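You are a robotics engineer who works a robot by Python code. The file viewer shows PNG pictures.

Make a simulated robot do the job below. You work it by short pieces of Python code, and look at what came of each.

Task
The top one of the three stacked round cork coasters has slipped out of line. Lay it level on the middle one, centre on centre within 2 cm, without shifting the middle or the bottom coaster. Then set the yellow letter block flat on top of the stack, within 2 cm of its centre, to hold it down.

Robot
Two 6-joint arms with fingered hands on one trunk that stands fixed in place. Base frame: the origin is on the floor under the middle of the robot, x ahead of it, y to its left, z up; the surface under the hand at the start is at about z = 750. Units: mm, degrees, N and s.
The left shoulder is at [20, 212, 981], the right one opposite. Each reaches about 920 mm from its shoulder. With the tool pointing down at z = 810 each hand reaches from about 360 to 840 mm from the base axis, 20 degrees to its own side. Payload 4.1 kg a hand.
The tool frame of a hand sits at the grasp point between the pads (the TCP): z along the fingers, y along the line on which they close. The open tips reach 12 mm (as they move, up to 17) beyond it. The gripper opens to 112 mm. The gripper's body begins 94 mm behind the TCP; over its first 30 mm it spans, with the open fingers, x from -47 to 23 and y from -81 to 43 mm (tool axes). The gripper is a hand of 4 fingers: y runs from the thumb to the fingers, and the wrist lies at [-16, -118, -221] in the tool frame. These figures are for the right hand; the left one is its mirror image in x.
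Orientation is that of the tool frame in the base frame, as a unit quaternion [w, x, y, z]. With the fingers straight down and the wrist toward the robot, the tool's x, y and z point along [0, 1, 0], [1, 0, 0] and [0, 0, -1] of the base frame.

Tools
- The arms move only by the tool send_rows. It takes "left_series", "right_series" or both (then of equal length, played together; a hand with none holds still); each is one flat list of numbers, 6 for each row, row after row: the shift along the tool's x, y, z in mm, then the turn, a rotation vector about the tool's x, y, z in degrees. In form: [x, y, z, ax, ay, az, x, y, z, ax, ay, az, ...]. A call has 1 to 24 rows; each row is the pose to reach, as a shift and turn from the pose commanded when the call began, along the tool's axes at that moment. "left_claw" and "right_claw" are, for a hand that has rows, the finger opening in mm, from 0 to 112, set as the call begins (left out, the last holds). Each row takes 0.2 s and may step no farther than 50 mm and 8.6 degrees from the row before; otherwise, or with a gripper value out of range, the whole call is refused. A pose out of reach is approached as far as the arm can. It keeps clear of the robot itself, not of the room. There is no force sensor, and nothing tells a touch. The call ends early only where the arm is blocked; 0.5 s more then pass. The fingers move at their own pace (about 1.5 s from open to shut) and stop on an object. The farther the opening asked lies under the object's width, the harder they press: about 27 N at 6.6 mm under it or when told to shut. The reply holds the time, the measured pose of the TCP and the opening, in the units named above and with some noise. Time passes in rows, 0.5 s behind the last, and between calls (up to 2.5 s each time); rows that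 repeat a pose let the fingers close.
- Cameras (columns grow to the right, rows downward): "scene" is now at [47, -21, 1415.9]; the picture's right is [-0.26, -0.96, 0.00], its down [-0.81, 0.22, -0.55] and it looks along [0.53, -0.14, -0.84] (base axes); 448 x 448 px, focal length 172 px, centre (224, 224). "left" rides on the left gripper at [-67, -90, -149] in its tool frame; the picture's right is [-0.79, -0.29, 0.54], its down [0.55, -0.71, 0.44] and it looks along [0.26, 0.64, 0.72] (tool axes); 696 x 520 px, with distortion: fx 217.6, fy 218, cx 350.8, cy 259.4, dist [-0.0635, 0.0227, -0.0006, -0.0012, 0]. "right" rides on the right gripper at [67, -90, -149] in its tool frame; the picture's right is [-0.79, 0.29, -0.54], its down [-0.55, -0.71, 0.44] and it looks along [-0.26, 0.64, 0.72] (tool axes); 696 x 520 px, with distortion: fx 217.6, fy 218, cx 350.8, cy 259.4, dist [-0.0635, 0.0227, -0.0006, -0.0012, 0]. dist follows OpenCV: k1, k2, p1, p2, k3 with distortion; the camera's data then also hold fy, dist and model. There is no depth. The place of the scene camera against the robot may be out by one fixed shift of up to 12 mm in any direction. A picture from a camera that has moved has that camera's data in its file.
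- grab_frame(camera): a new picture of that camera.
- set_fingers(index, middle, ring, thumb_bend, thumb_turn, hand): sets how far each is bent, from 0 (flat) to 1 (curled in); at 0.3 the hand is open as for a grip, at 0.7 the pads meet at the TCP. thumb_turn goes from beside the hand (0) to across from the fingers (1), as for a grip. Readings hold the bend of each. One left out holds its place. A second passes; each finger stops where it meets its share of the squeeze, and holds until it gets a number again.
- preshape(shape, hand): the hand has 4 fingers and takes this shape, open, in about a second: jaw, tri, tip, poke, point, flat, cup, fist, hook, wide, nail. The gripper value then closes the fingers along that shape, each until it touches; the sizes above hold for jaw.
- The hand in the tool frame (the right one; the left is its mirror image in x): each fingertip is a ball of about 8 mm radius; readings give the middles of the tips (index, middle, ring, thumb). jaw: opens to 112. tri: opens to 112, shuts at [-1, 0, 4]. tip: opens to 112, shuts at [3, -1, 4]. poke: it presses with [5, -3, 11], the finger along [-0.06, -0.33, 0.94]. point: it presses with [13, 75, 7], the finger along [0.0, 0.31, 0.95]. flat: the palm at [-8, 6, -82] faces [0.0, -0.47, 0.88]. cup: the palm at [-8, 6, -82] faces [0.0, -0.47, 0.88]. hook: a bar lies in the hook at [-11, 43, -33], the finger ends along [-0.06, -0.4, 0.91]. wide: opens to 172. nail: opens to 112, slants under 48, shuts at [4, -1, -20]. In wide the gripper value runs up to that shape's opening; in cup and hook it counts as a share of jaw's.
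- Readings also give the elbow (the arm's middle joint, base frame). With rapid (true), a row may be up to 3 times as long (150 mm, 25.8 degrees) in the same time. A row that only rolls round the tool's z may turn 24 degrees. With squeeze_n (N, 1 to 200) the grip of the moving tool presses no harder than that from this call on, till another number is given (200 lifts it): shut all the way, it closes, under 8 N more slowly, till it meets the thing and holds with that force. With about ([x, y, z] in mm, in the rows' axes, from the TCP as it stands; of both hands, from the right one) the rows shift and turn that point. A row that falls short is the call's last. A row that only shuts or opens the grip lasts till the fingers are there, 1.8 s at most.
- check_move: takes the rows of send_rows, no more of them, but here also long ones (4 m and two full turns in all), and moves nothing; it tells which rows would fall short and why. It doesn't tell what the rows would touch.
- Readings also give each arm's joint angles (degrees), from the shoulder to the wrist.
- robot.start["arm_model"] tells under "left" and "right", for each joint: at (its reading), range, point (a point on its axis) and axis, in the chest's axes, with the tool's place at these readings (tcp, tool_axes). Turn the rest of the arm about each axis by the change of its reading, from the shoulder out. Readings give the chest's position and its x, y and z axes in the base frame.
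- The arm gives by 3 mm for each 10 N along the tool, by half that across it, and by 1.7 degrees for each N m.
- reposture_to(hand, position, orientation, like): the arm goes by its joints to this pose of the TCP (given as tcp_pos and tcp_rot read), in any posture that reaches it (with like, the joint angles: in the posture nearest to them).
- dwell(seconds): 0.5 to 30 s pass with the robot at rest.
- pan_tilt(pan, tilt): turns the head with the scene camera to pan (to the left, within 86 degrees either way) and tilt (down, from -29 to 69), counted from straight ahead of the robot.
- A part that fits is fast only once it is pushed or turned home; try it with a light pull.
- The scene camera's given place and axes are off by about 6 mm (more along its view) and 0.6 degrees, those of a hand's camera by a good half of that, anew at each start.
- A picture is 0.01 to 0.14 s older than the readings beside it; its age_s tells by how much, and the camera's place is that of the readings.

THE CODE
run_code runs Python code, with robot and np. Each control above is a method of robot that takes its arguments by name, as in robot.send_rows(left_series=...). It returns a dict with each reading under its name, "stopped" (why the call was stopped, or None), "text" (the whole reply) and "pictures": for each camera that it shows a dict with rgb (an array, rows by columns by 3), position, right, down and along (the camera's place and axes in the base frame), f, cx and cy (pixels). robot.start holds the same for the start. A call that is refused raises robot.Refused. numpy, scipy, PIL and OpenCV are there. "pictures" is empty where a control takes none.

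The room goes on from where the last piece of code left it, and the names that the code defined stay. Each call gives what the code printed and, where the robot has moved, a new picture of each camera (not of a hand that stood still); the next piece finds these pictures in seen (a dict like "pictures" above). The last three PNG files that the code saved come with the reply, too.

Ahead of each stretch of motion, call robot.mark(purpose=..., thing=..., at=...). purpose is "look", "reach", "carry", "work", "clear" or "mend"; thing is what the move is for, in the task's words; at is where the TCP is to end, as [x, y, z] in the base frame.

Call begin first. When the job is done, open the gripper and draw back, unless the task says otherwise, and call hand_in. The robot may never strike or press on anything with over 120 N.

Request:
begin()

```text
The code runs in /workdir/runs/start0.
time: 0.0
left_tcp_pos: [514.0, 172.9, 999.8]
left_tcp_rot: [0.0, 0.708, 0.707, 0.001]
left_width: 111.5
left_shape: jaw
left_bend: [0.3, 0.3, 0.3, 0.3, 0.97]
left_fingertips: [[-12.9, 62.9, 3.7], [12.0, 64.8, 4.1], [34.0, 63.9, 0.3], [-0.1, -64.8, 2.2]]
left_joint angles: [-18.8, 14.0, 0.0, 121.6, -68.2, 29.1, 69.3]
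left_elbow: [140.3, 294.2, 1325.3]
right_tcp_pos: [573.5, -193.9, 946.1]
right_tcp_rot: [0.0, 0.707, 0.707, 0.0]
right_width: 111.5
right_shape: jaw
right_bend: [0.3, 0.3, 0.3, 0.3, 0.97]
right_fingertips: [[12.0, 62.5, 4.3], [-11.4, 64.3, 3.4], [-33.9, 64.0, 0.1], [-0.2, -64.2, 1.9]]
right_joint angles: [-10.1, 23.8, 0.0, 116.0, -79.6, 22.4, 74.8]
right_elbow: [198.8, -293.7, 1297.0]
chest position: [1.3, 0.7, 980.2]
chest axes: [[1.0, 0.0, 0.0], [0.0, 1.0, 0.0], [0.0, 0.0, 1.0]]
head pan, tilt: [-15.2, 56.9]
at 0 s; pictures: scene, right, left
```

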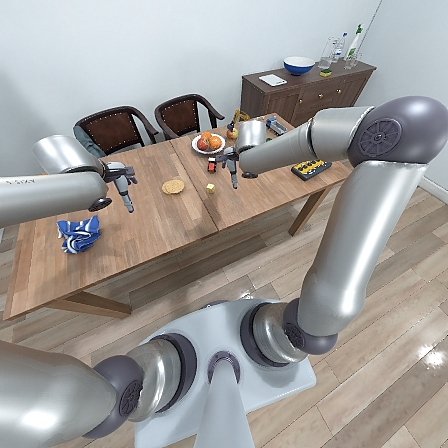

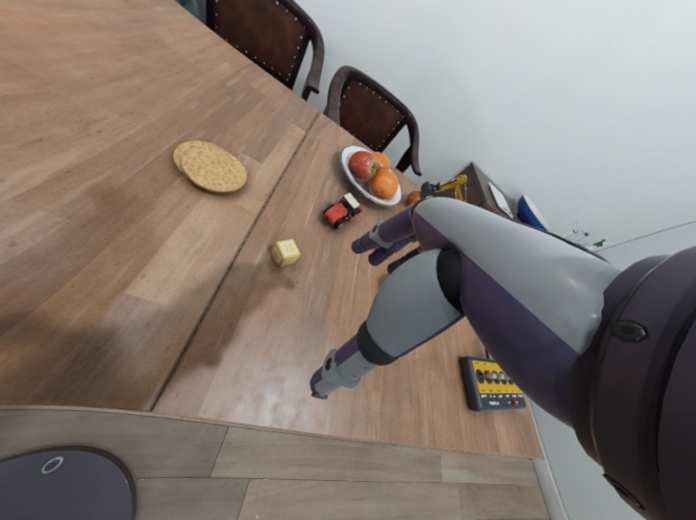

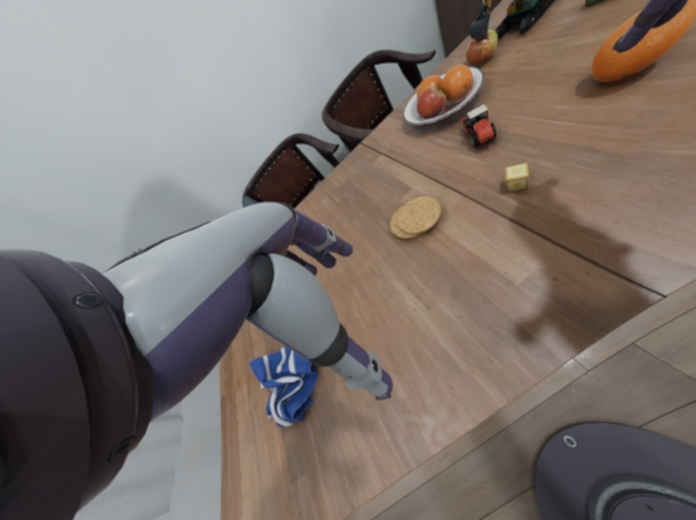

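```python
import cv2, json
from PIL import Image
S=robot.start
print(S.keys())
P=S['pictures']
for k,p in P.items():
    print(k,{a:b for a,b in p.items() if a!='rgb'})
print(S['arm_model'])
def crop(p,x0,y0,x1,y1,s,name):
    im=p['rgb'][y0:y1,x0:x1]
    im=cv2.resize(im,None,fx=s,fy=s,interpolation=cv2.INTER_CUBIC)
    Image.fromarray(im).save(name)
crop(P['right'],160,125,320,285,6,'a.png')
crop(P['left'],375,150,545,255,6,'b.png')
crop(P['scene'],150,160,230,210,12,'c.png')
```

```text
dict_keys(['stopped', 'text', 'time', 'left_tcp_pos', 'left_tcp_rot', 'left_width', 'left_shape', 'left_bend', 'left_fingertips', 'left_joint angles', 'left_elbow', 'right_tcp_pos', 'right_tcp_rot', 'right_width', 'right_shape', 'right_bend', 'right_fingertips', 'right_joint angles', 'right_elbow', 'chest position', 'chest axes', 'head pan, tilt', 'pictures', 'arm_model'])
scene {'position': array([  47. ,  -21. , 1415.9]), 'right': array([-0.263 , -0.9648,  0.    ]), 'down': array([-0.8085,  0.2204, -0.5457]), 'along': array([ 0.5265, -0.1435, -0.838 ]), 'f': 171.7, 'cx': 224.0, 'cy': 224.0, 'age_s': 0.024}
right {'position': array([ 482.7, -124.7, 1094.1]), 'right': array([ 0.2861, -0.793 ,  0.5378]), 'down': array([-0.7116, -0.5518, -0.4349]), 'along': array([ 0.6417, -0.2582, -0.7222]), 'f': 217.6, 'cx': 350.8, 'cy': 259.4, 'fy': 218.0, 'dist': array([-0.0635,  0.0227, -0.0006, -0.0012,  0.    ]), 'model': 'radial', 'age_s': 0.031}
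left {'position': array([ 423.6,  104.8, 1149.3]), 'right': array([-0.2876, -0.7921, -0.5383]), 'down': array([-0.7103,  0.5535, -0.4348]), 'along': array([ 0.6424,  0.2573, -0.7219]), 'f': 217.6, 'cx': 350.8, 'cy': 259.4, 'fy': 218.0, 'dist': array([-0.0635,  0.0227, -0.0006, -0.0012,  0.    ]), 'model': 'radial', 'age_s': 0.024}
{'left': {'at': [-18.75, 14.01, 0.0, 121.62, -68.17, 29.13, 69.31], 'range': [[-129.0, 129.0], [-84.0, 118.0], [0.0, 0.0], [2.0, 147.0], [-164.0, 164.0], [-115.0, 115.0], [-172.0, 172.0]], 'point': [[20.0, 156.6, -151.4], [20.0, 211.9, 0.0], [45.6, 240.9, 104.8], [138.7, 294.9, 344.8], [222.8, 254.8, 318.1], [396.0, 189.7, 239.8], [438.1, 189.7, 183.9]], 'axis': [[0.0, 0.3429, 0.9394], [0.3215, 0.8895, -0.3247], [0.0, 0.0, 0.0], [0.3215, 0.8895, -0.3247], [-0.6622, 0.4563, 0.5944], [0.7479, 0.353, 0.5622], [-0.6012, 0.001, 0.7991]], 'slides': [False, False, False, False, False, False, False], 'tcp': [514.0, 173.0, 18.4], 'tool_axes': [[0.0009, 1.0, -0.0005], [1.0, -0.0009, -0.0008], [-0.0008, -0.0006, -1.0]]}, 'right': {'at': [-10.11, 23.76, 0.0, 116.01, -79.57, 22.43, 74.85], 'range': [[-129.0, 129.0], [-84.0, 118.0], [0.0, 0.0], [2.0, 147.0], [-164.0, 164.0], [-115.0, 115.0], [-172.0, 172.0]], 'point': [[20.0, -156.6, -151.4], [20.0, -211.9, 0.0], [64.3, -239.5, 98.7], [200.4, -293.5, 317.3], [284.8, -263.9, 280.1], [454.4, -209.9, 186.9], [496.6, -209.9, 131.0]], 'axis': [[0.0, 0.3429, -0.9394], [-0.1756, 0.9248, 0.3376], [0.0, 0.0, 0.0], [-0.1756, 0.9248, 0.3376], [0.6358, 0.3683, -0.6783], [-0.771, 0.2613, -0.5808], [0.6017, 0.0, -0.7988]], 'slides': [False, False, False, False, False, False, False], 'tcp': [572.6, -193.4, -34.5], 'tool_axes': [[-0.0001, 1.0, 0.0], [1.0, 0.0001, -0.0002], [-0.0002, 0.0, -1.0]]}}
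at 0 s; pictures: a.png, b.png, c.png
```

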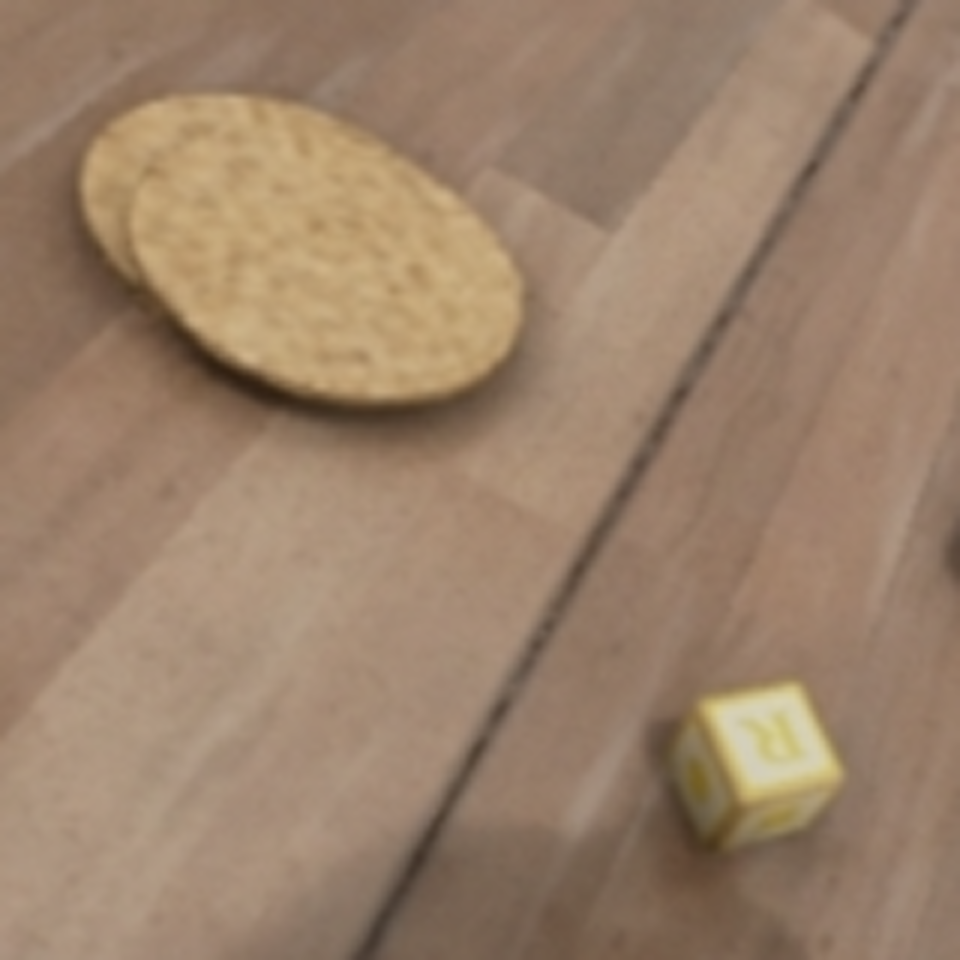

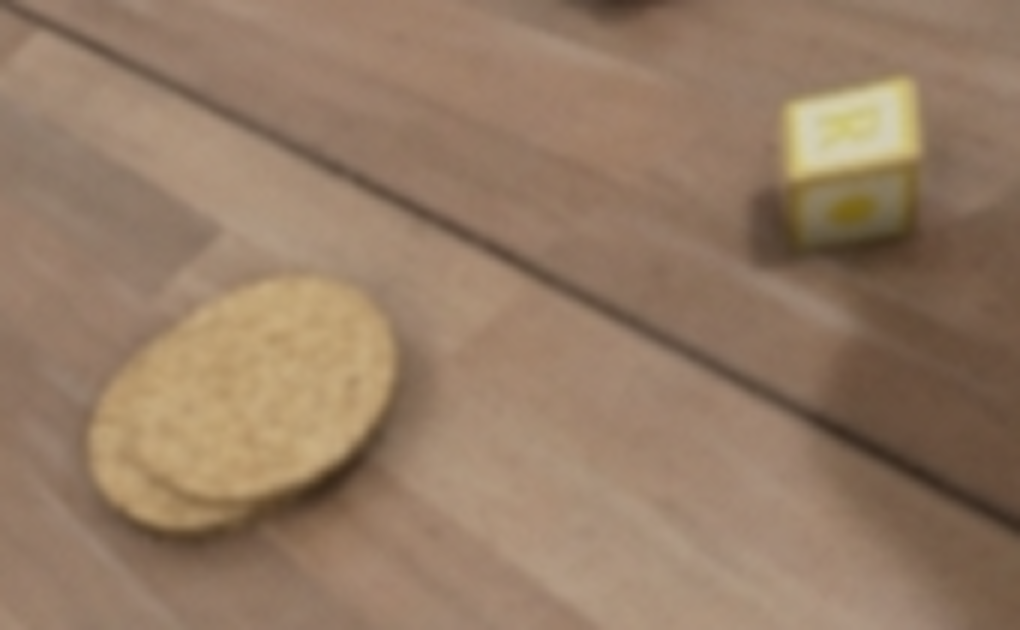

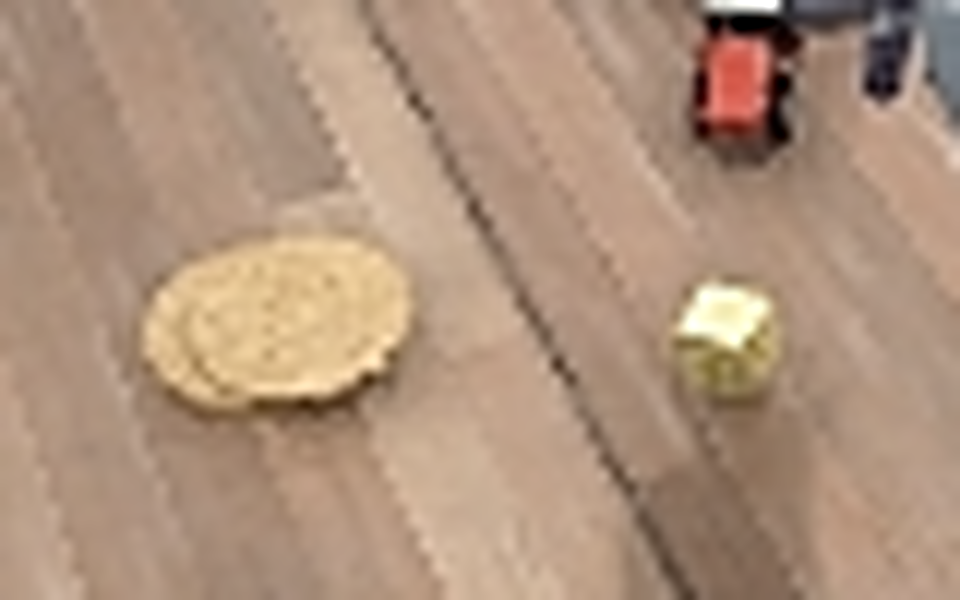

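```python
def Rm(p): return np.array([p['right'],p['down'],p['along']])
def K(p): return np.array([[p['f'],0,p['cx']],[0,p.get('fy',p['f']),p['cy']],[0,0,1.]])
def D(p): return np.array(p.get('dist',np.zeros(5)),float)
def ray(p,u,v):
    n=cv2.undistortPointsIter(np.array([[[u,v]]],float),K(p),D(p),None,None,(cv2.TERM_CRITERIA_COUNT|cv2.TERM_CRITERIA_EPS,50,1e-9))[0,0]
    d=Rm(p).T@np.array([n[0],n[1],1.]); return d/np.linalg.norm(d)
def onz(p,u,v,z):
    d=ray(p,u,v); o=np.array(p['position']); return o+d*(z-o[2])/d[2]
def proj(p,X):
    X=np.atleast_2d(X).astype(float); c=(X-p['position'])@Rm(p).T
    x=c[:,0]/c[:,2]; y=c[:,1]/c[:,2]; r2=x*x+y*y; k1,k2,p1,p2,k3=D(p)
    f=1+k1*r2+k2*r2**2+k3*r2**3
    xd=x*f+2*p1*x*y+p2*(r2+2*x*x); yd=y*f+p1*(r2+2*y*y)+2*p2*x*y
    return np.stack([p['f']*xd+p['cx'],p.get('fy',p['f'])*yd+p['cy']],1)
def tri(obs):
    A=np.zeros((3,3));b=np.zeros(3)
    for p,u,v in obs:
        d=ray(p,u,v);M=np.eye(3)-np.outer(d,d);A+=M;b+=M@p['position']
    X=np.linalg.solve(A,b)
    return X,[np.round(proj(p,X)[0]-[u,v],2) for p,u,v in obs]
def ortho(p,z,x0,x1,y0,y1,s=4):
    xs=np.arange(x1,x0,-1/s);ys=np.arange(y1,y0,-1/s)
    XX,YY=np.meshgrid(xs,ys,indexing='ij')
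    uv=proj(p,np.stack([XX.ravel(),YY.ravel(),np.full(XX.size,z)],1)).astype(np.float32)
    im=cv2.remap(p['rgb'],uv[:,0].reshape(XX.shape),uv[:,1].reshape(XX.shape),cv2.INTER_CUBIC)
    im=np.ascontiguousarray(im)
    for x in range(int(np.ceil(x0/20))*20,int(x1),20):
        r=int((x1-x)*s);cv2.line(im,(0,r),(10,r),(255,255,255),1);cv2.putText(im,str(x),(12,r+4),0,0.4,(255,255,255))
    for y in range(int(np.ceil(y0/20))*20,int(y1),20):
        c=int((y1-y)*s);cv2.line(im,(c,0),(c,10),(255,255,255),1);cv2.putText(im,str(y),(c-12,22),0,0.4,(255,255,255))
    return im
def avg(cam,n=8):
    ps=[]
    for i in range(n):
        r=robot.grab_frame(camera=cam)
        ps.append(r['pictures'][cam] if 'pictures' in r else r)
    p=dict(ps[0]);p['rgb']=np.clip(np.mean([q['rgb'].astype(float) for q in ps],0),0,255).round().astype(np.uint8)
    for k in ['position','right','down','along']: p[k]=np.mean([q[k] for q in ps],0)
    return p
A0={c:avg(c) for c in ['scene','left','right']}
def cp(x,y,x0,y0,s): return (x0+(x+.5)/s-.5,y0+(y+.5)/s-.5)
# block top centre
o=[(A0['right'],*cp(768,738,160,125,6)),(A0['left'],*cp(851,125,375,150,6)),(A0['scene'],*cp(725,316,150,160,12))]
print(tri(o),tri(o[:2]))
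o=[(A0['right'],*cp(483,170,160,125,6)),(A0['left'],*cp(222,234,375,150,6))]
print(tri(o))
o=[(A0['right'],*cp(612,233,160,125,6)),(A0['left'],*cp(285,275,375,150,6))]
ims=[ortho(A0[c],765,500,720,-160,140,3) for c in ['right','left','scene']]
for n,i in zip('abc',ims): Image.fromarray(i).save(n+'.png')
```

```text
(array([ 696.41647904, -123.62176901,  781.4796883 ]), [array([-1.2,  1.8]), array([-1.09,  0.84]), array([ 0.17, -0.82])]) (array([ 695.57513574, -123.65676977,  785.90487438]), [array([-0.57,  0.91]), array([-0.68, -0.75])])
(array([797.13429485,  34.87024076, 804.42129533]), [array([ 0.23, -0.38]), array([0.2 , 0.28])])
at 0 s; pictures: a.png, b.png, c.png
```

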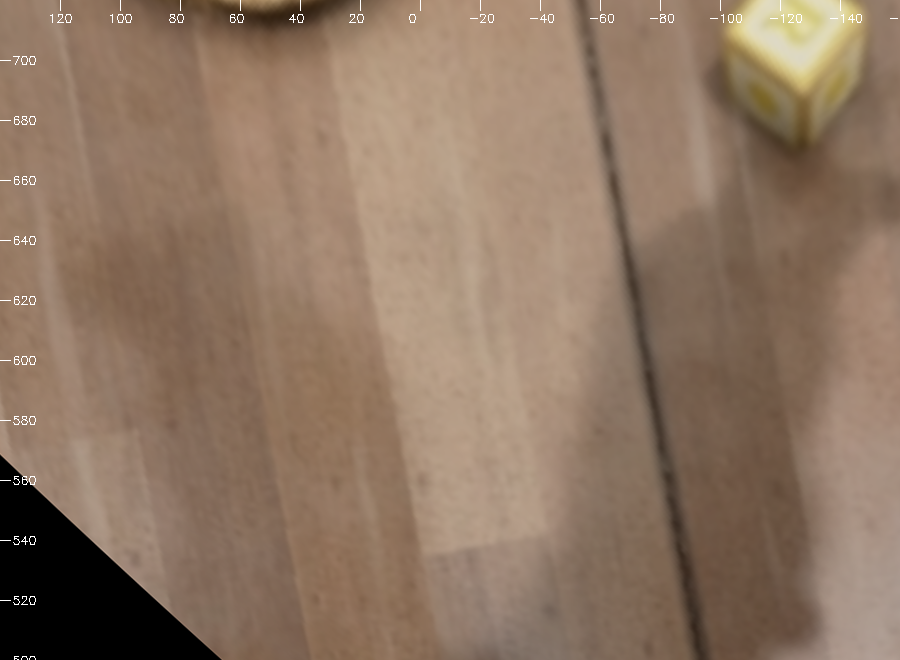

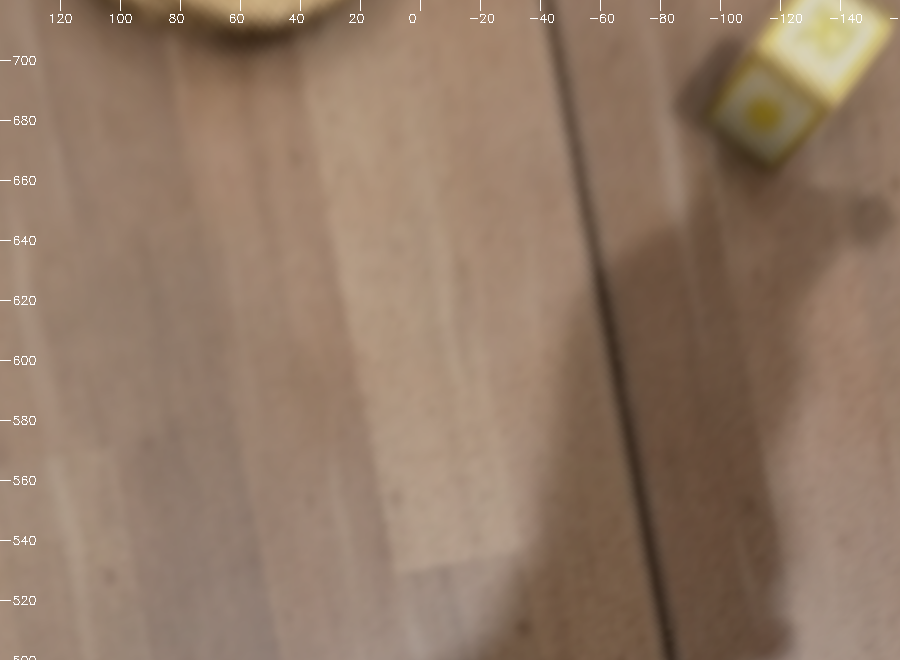

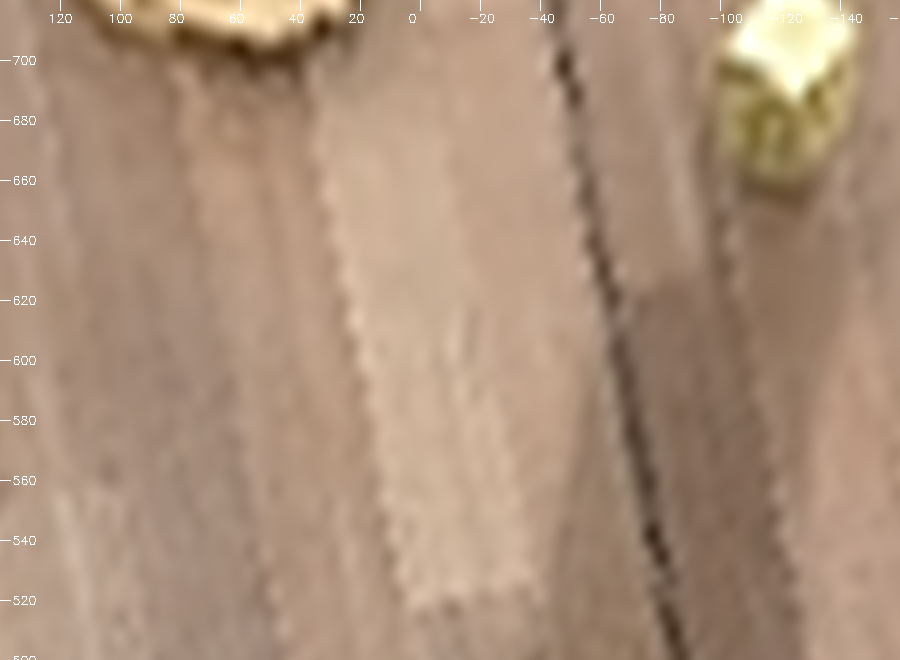

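```python
ims=[ortho(A0[c],765,680,860,-20,160,5) for c in ['right','left','scene']]
for n,i in zip('abc',ims): Image.fromarray(i).save(n+'.png')
```

```text
at 0 s; pictures: a.png, b.png, c.png
```

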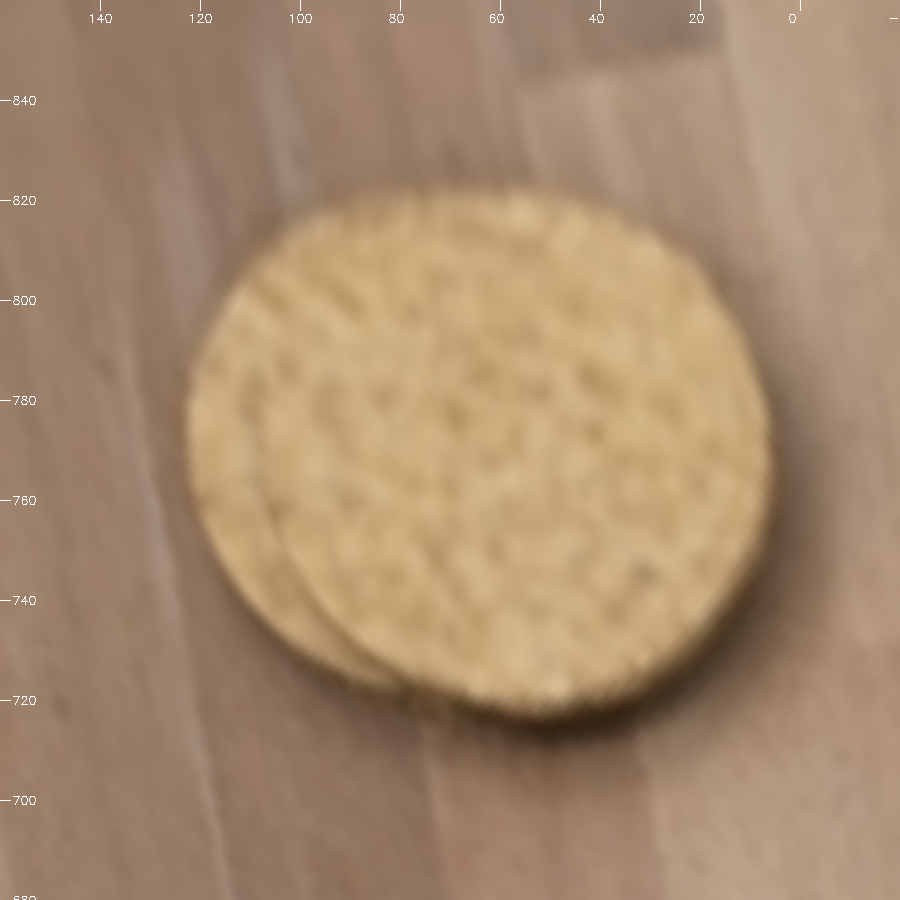

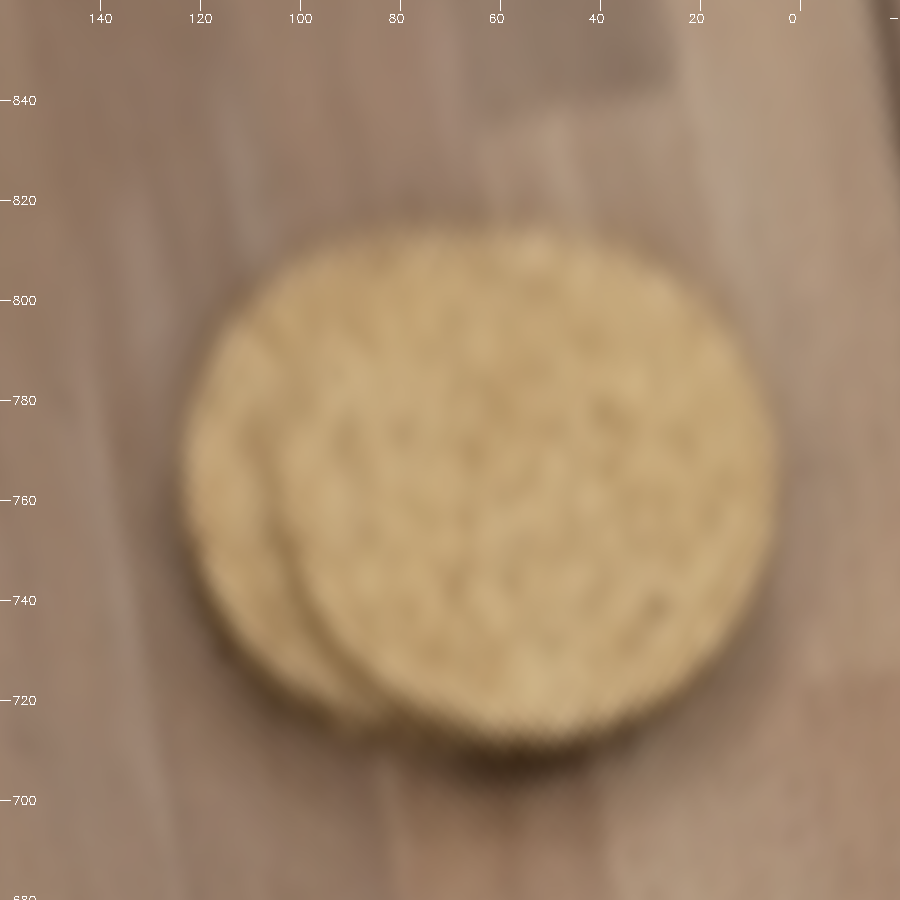

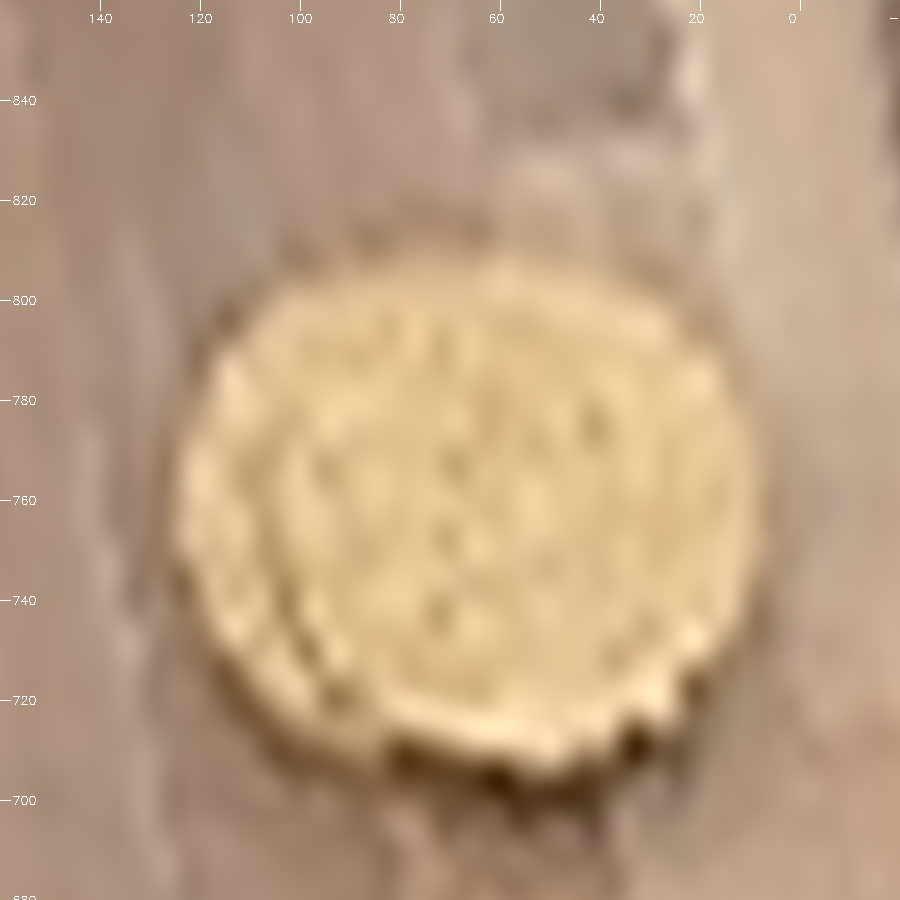

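```python
from scipy.spatial.transform import Rotation as Rot, Slerp
ims=[ortho(A0[c],751,380,1050,-500,300,1.1) for c in ['right','left']]
for n,i in zip('ab',ims): Image.fromarray(i).save(n+'.png')
Image.fromarray(np.hstack([ortho(A0[c],782,650,740,-170,-80,5) for c in ['right','left']])).save('c.png')
def q2R(q): return Rot.from_quat([q[1],q[2],q[3],q[0]]).as_matrix()
R0=np.array([[0,1,0],[1,0,0],[0,0,-1.]]).T
def ori(yaw,tilt=0,roll=0):
    return Rot.from_euler('z',yaw,degrees=True).as_matrix()@Rot.from_euler('y',-tilt,degrees=True).as_matrix()@Rot.from_euler('x',roll,degrees=True).as_matrix()@R0
CMD={'left':(np.array([514.0,173.0,999.6]),R0.copy()),'right':(np.array([573.0,-193.6,946.3]),R0.copy())}
def rows_of(h,poses):
    p0,Rc=CMD[h];out=[]
    for p,R in poses:
        out+=list(Rc.T@(np.array(p)-p0))+list(Rot.from_matrix(Rc.T@R).as_rotvec(degrees=True))
    return [float(round(v,3)) for v in out]
print(robot.check_move(right_series=rows_of('right',[([730,-20,840],ori(25,12)),([745,-15,768],ori(25,12)),([755,20,768],ori(25,12))]))['text'])
print(robot.check_move(left_series=rows_of('left',[([680,-110,850],ori(-39)),([696,-124,768],ori(-39)),([720,-60,840],ori(-30)),([767,73,830],ori(-15)),([767,73,786],ori(-15))]))['text'])
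```

```text
every row is in reach
right fingertips at the last pose, as now bent (base frame): [[806.0, 57.0, 777.0], [817.0, 37.0, 777.0], [826.0, 16.0, 781.0], [698.0, -6.0, 753.0]]
every row is in reach
left fingertips at the last pose, as now bent (base frame): [[824.0, 45.0, 781.0], [831.0, 67.0, 781.0], [837.0, 89.0, 785.0], [705.0, 89.0, 783.0]]
at 0 s; pictures: scene, a.png, b.png, c.png
```

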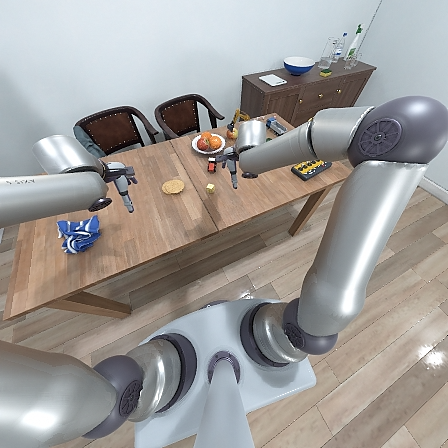

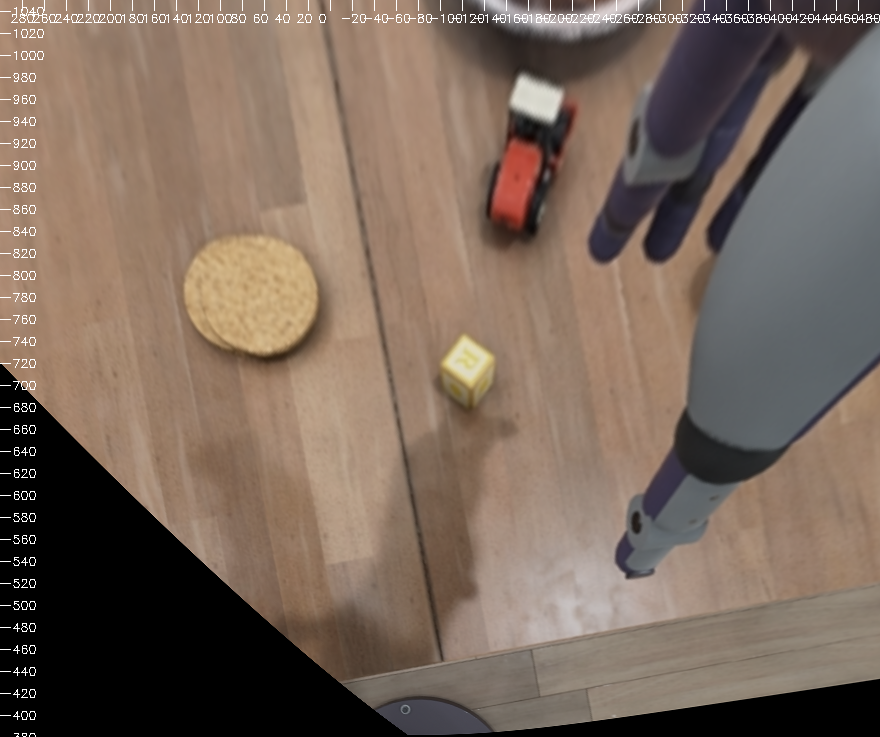

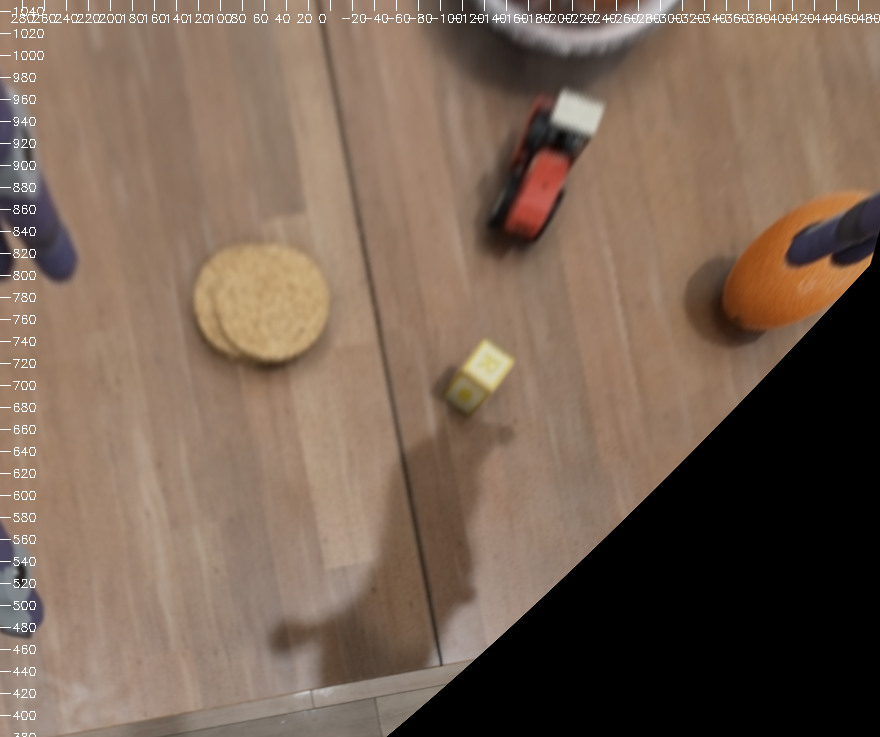

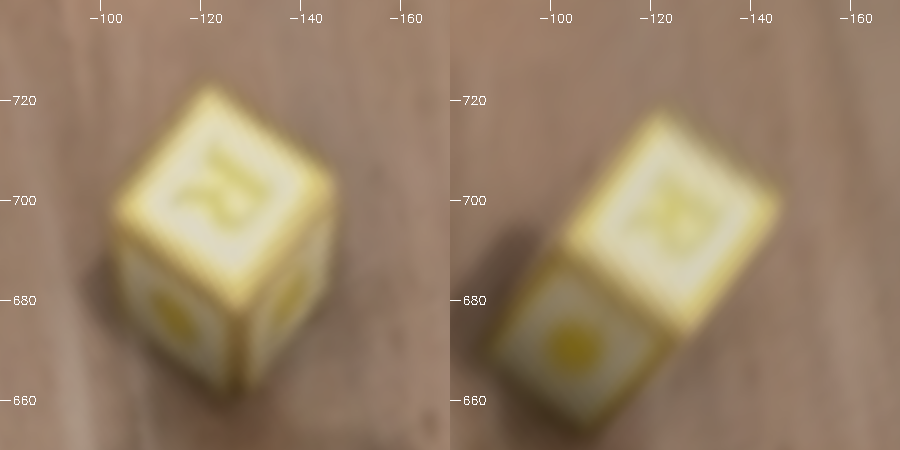

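```python
def path(h,wps,n,ease=True):
    # smooth spline through waypoints (pos,R) from the commanded pose
    from scipy.interpolate import PchipInterpolator, CubicSpline
    pts=[CMD[h]]+[(np.array(p,float),R) for p,R in wps]
    Pp=np.array([p for p,R in pts]); rv=np.array([Rot.from_matrix(pts[0][1].T@R).as_rotvec() for p,R in pts])
    d=np.r_[0,np.cumsum(np.linalg.norm(np.diff(Pp,axis=0),axis=1)+1e-3+60*np.linalg.norm(np.diff(rv,axis=0),axis=1))];d/=d[-1]
    f=PchipInterpolator(d,np.hstack([Pp,rv]))
    t=np.arange(1,n+1)/n
    s=0.25*t+0.75*(3*t**2-2*t**3) if ease else t
    return [(v[:3],pts[0][1]@Rot.from_rotvec(v[3:]).as_matrix()) for v in f(s)]
LAST={}
def go(left=None,right=None,**kw):
    a={}
    if left: a['left_series']=rows_of('left',left)
    if right: a['right_series']=rows_of('right',right)
    r=robot.send_rows(**a,**kw)
    if left: CMD['left']=left[-1]
    if right: CMD['right']=right[-1]
    LAST['r']=r
    print('stopped',r['stopped'],'t',r['time'])
    for h,x in (('left',left),('right',right)):
        if x:
            p=np.array(r[h+'_tcp_pos']);R=q2R(r[h+'_tcp_rot'])
            print(h,'cmd',CMD[h][0].round(1),'meas',p,'dR',Rot.from_matrix(R@CMD[h][1].T).as_rotvec(degrees=True).round(2),'w',r[h+'_width'],r[h+'_joint angles'])
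            print(' tips',(np.array(r[h+'_fingertips'])@R.T+p).round(1).tolist(),r[h+'_fingertips'])
    return r
print(robot.check_move(right_series=rows_of('right',[([738,-22,815],ori(25,9)),([740,-15,768],ori(25,9)),([755,20,768],ori(25,9))]))['text'])
pp=path('right',[([738,-22,815],ori(25,9))],11)
robot.mark(purpose='reach',thing='top cork coaster',at=[738,-22,815])
r=go(right=pp,right_claw=3)
```

```text
every row is in reach
right fingertips at the last pose, as now bent (base frame): [[806.0, 58.0, 774.0], [817.0, 37.0, 774.0], [826.0, 16.0, 778.0], [698.0, -6.0, 756.0]]
stopped None t 2.9
right cmd [738. -22. 815.] meas [737.3 -20.9 813.8] dR [-0.03  0.19 -0.18] w 34.5 [-9.9, 61.3, 0.0, 79.0, -103.4, 4.1, 79.6]
 tips [[755.3, -3.2, 812.1], [762.7, -21.1, 814.3], [770.0, -39.7, 818.0], [712.1, -32.4, 806.6]] [[8.5, 23.2, 5.3], [-10.9, 22.8, 3.0], [-30.8, 22.2, -0.8], [0.1, -28.5, 2.9]]
at 3 s; pictures: scene, right
```

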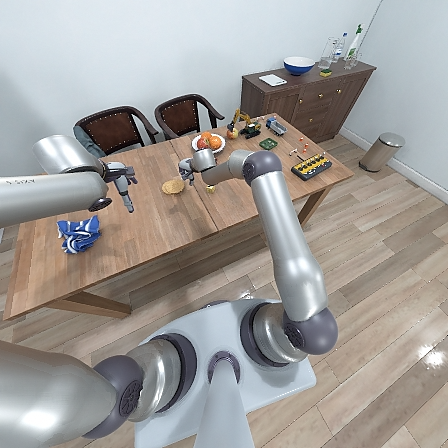

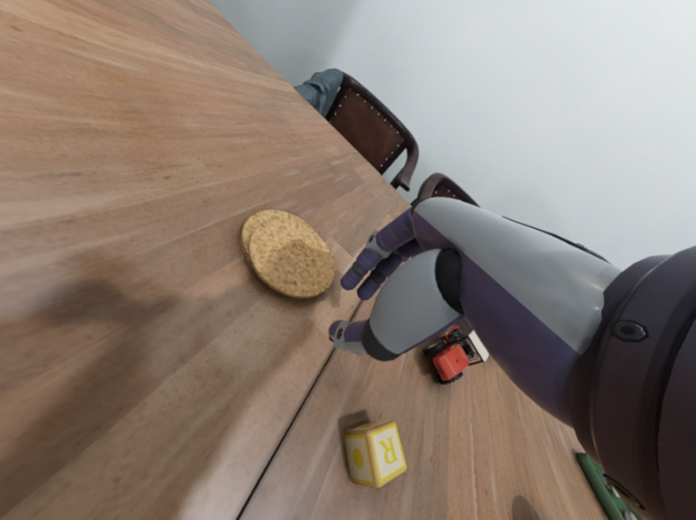

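```python
r=robot.grab_frame(camera='right');print(r['text'])
A1={c:avg(c) for c in ['left','right']}
print({k:v for k,v in A1['right'].items() if k!='rgb'})
crop(A1['right'],225,190,395,360,6,'a.png')
Image.fromarray(ortho(A1['right'],767,690,850,-20,140,6)).save('b.png')
crop(A1['left'],375,120,545,255,6,'c.png')
```

```text
taken
{'position': array([606.4,  -6.8, 945.6]), 'right': array([ 0.5126, -0.6355,  0.5774]), 'down': array([-0.3447, -0.7682, -0.5395]), 'along': array([ 0.7864,  0.0775, -0.6129]), 'f': 217.6, 'cx': 350.8, 'cy': 259.4, 'fy': 218.0, 'dist': array([-0.0635,  0.0227, -0.0006, -0.0012,  0.    ]), 'model': 'radial', 'age_s': 0.036}
at 4 s; pictures: a.png, b.png, c.png
```

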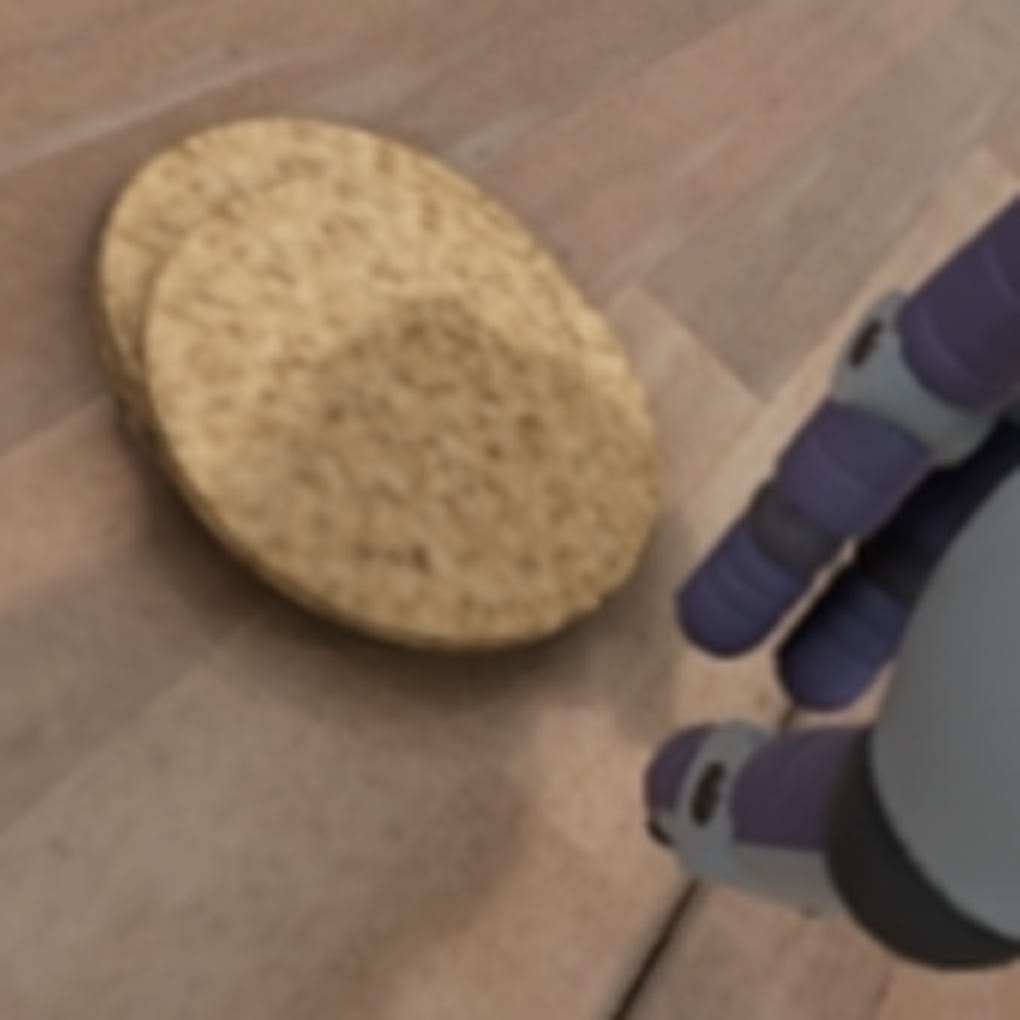

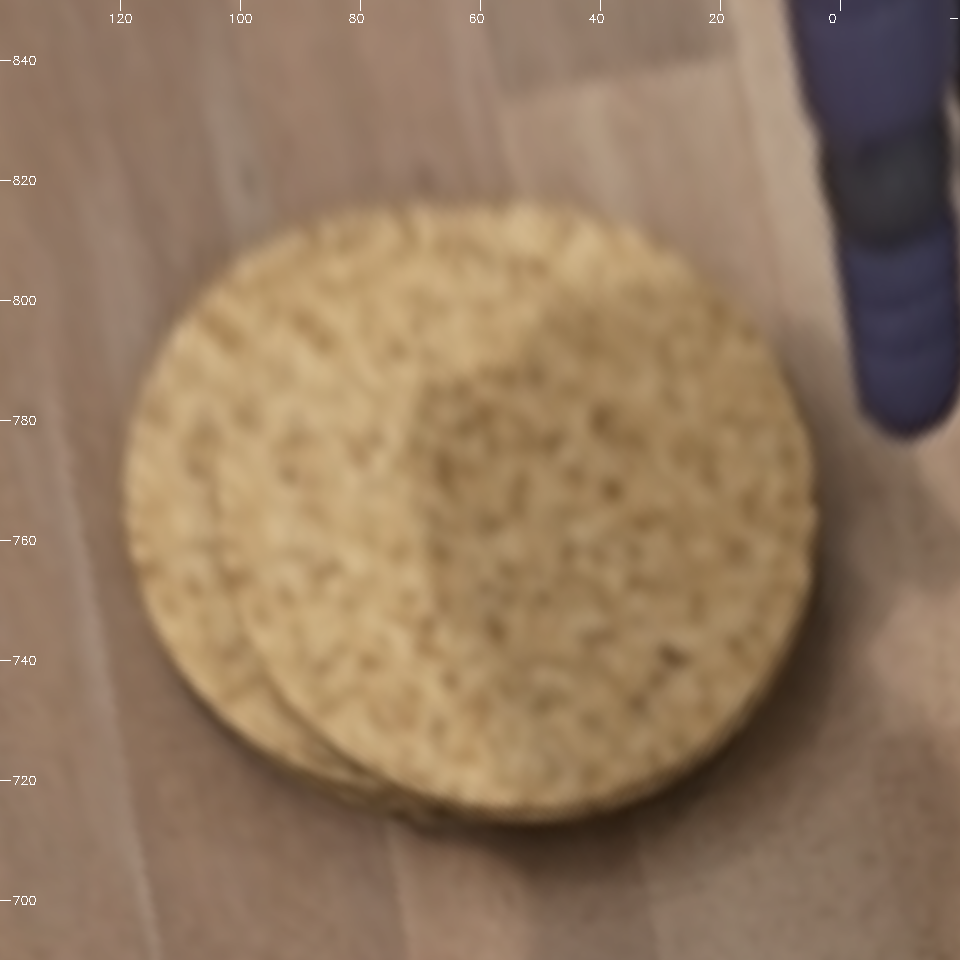

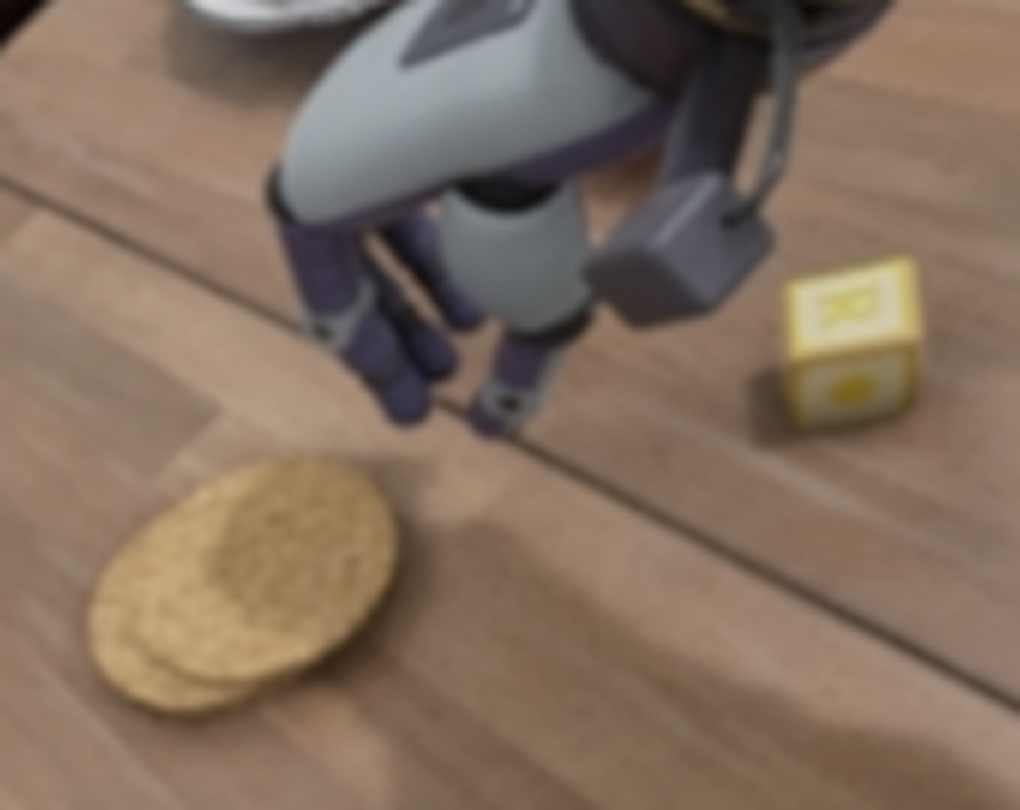

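```python
r=robot.grab_frame(camera='right');print({k:v for k,v in r.items() if k!='pictures'})
r=robot.check_move(right_series=[0,0,0,0,0,0]);print({k:v for k,v in r.items() if k!='pictures'})
A2={c:avg(c) for c in ['left','right']}
print({k:v for k,v in A2['right'].items() if k!='rgb'})
crop(A2['right'],300,250,400,350,9,'a.png')
crop(A2['left'],420,150,490,210,12,'b.png')
print(np.abs(A2['right']['rgb'].astype(int)-A1['right']['rgb'])[260:350,320:390].mean())
```

```text
{'stopped': None, 'text': 'taken', 'taken': ''}
{'stopped': None, 'text': 'every row is in reach\nright fingertips at the last pose, as now bent (base frame): [[743.0, -11.0, 811.0], [752.0, -27.0, 812.0], [760.0, -43.0, 817.0], [722.0, -28.0, 809.0]]', 'every row is in reach': '', 'right fingertips at the last pose, as now bent (base frame)': [[743.0, -11.0, 811.0], [752.0, -27.0, 812.0], [760.0, -43.0, 817.0], [722.0, -28.0, 809.0]]}
{'position': array([606.4,  -6.8, 945.6]), 'right': array([ 0.5126, -0.6355,  0.5774]), 'down': array([-0.3447, -0.7682, -0.5395]), 'along': array([ 0.7864,  0.0775, -0.6129]), 'f': 217.6, 'cx': 350.8, 'cy': 259.4, 'fy': 218.0, 'dist': array([-0.0635,  0.0227, -0.0006, -0.0012,  0.    ]), 'model': 'radial', 'age_s': 0.036}
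0.9996296296296296
at 4 s; pictures: scene, right, a.png, b.png
```

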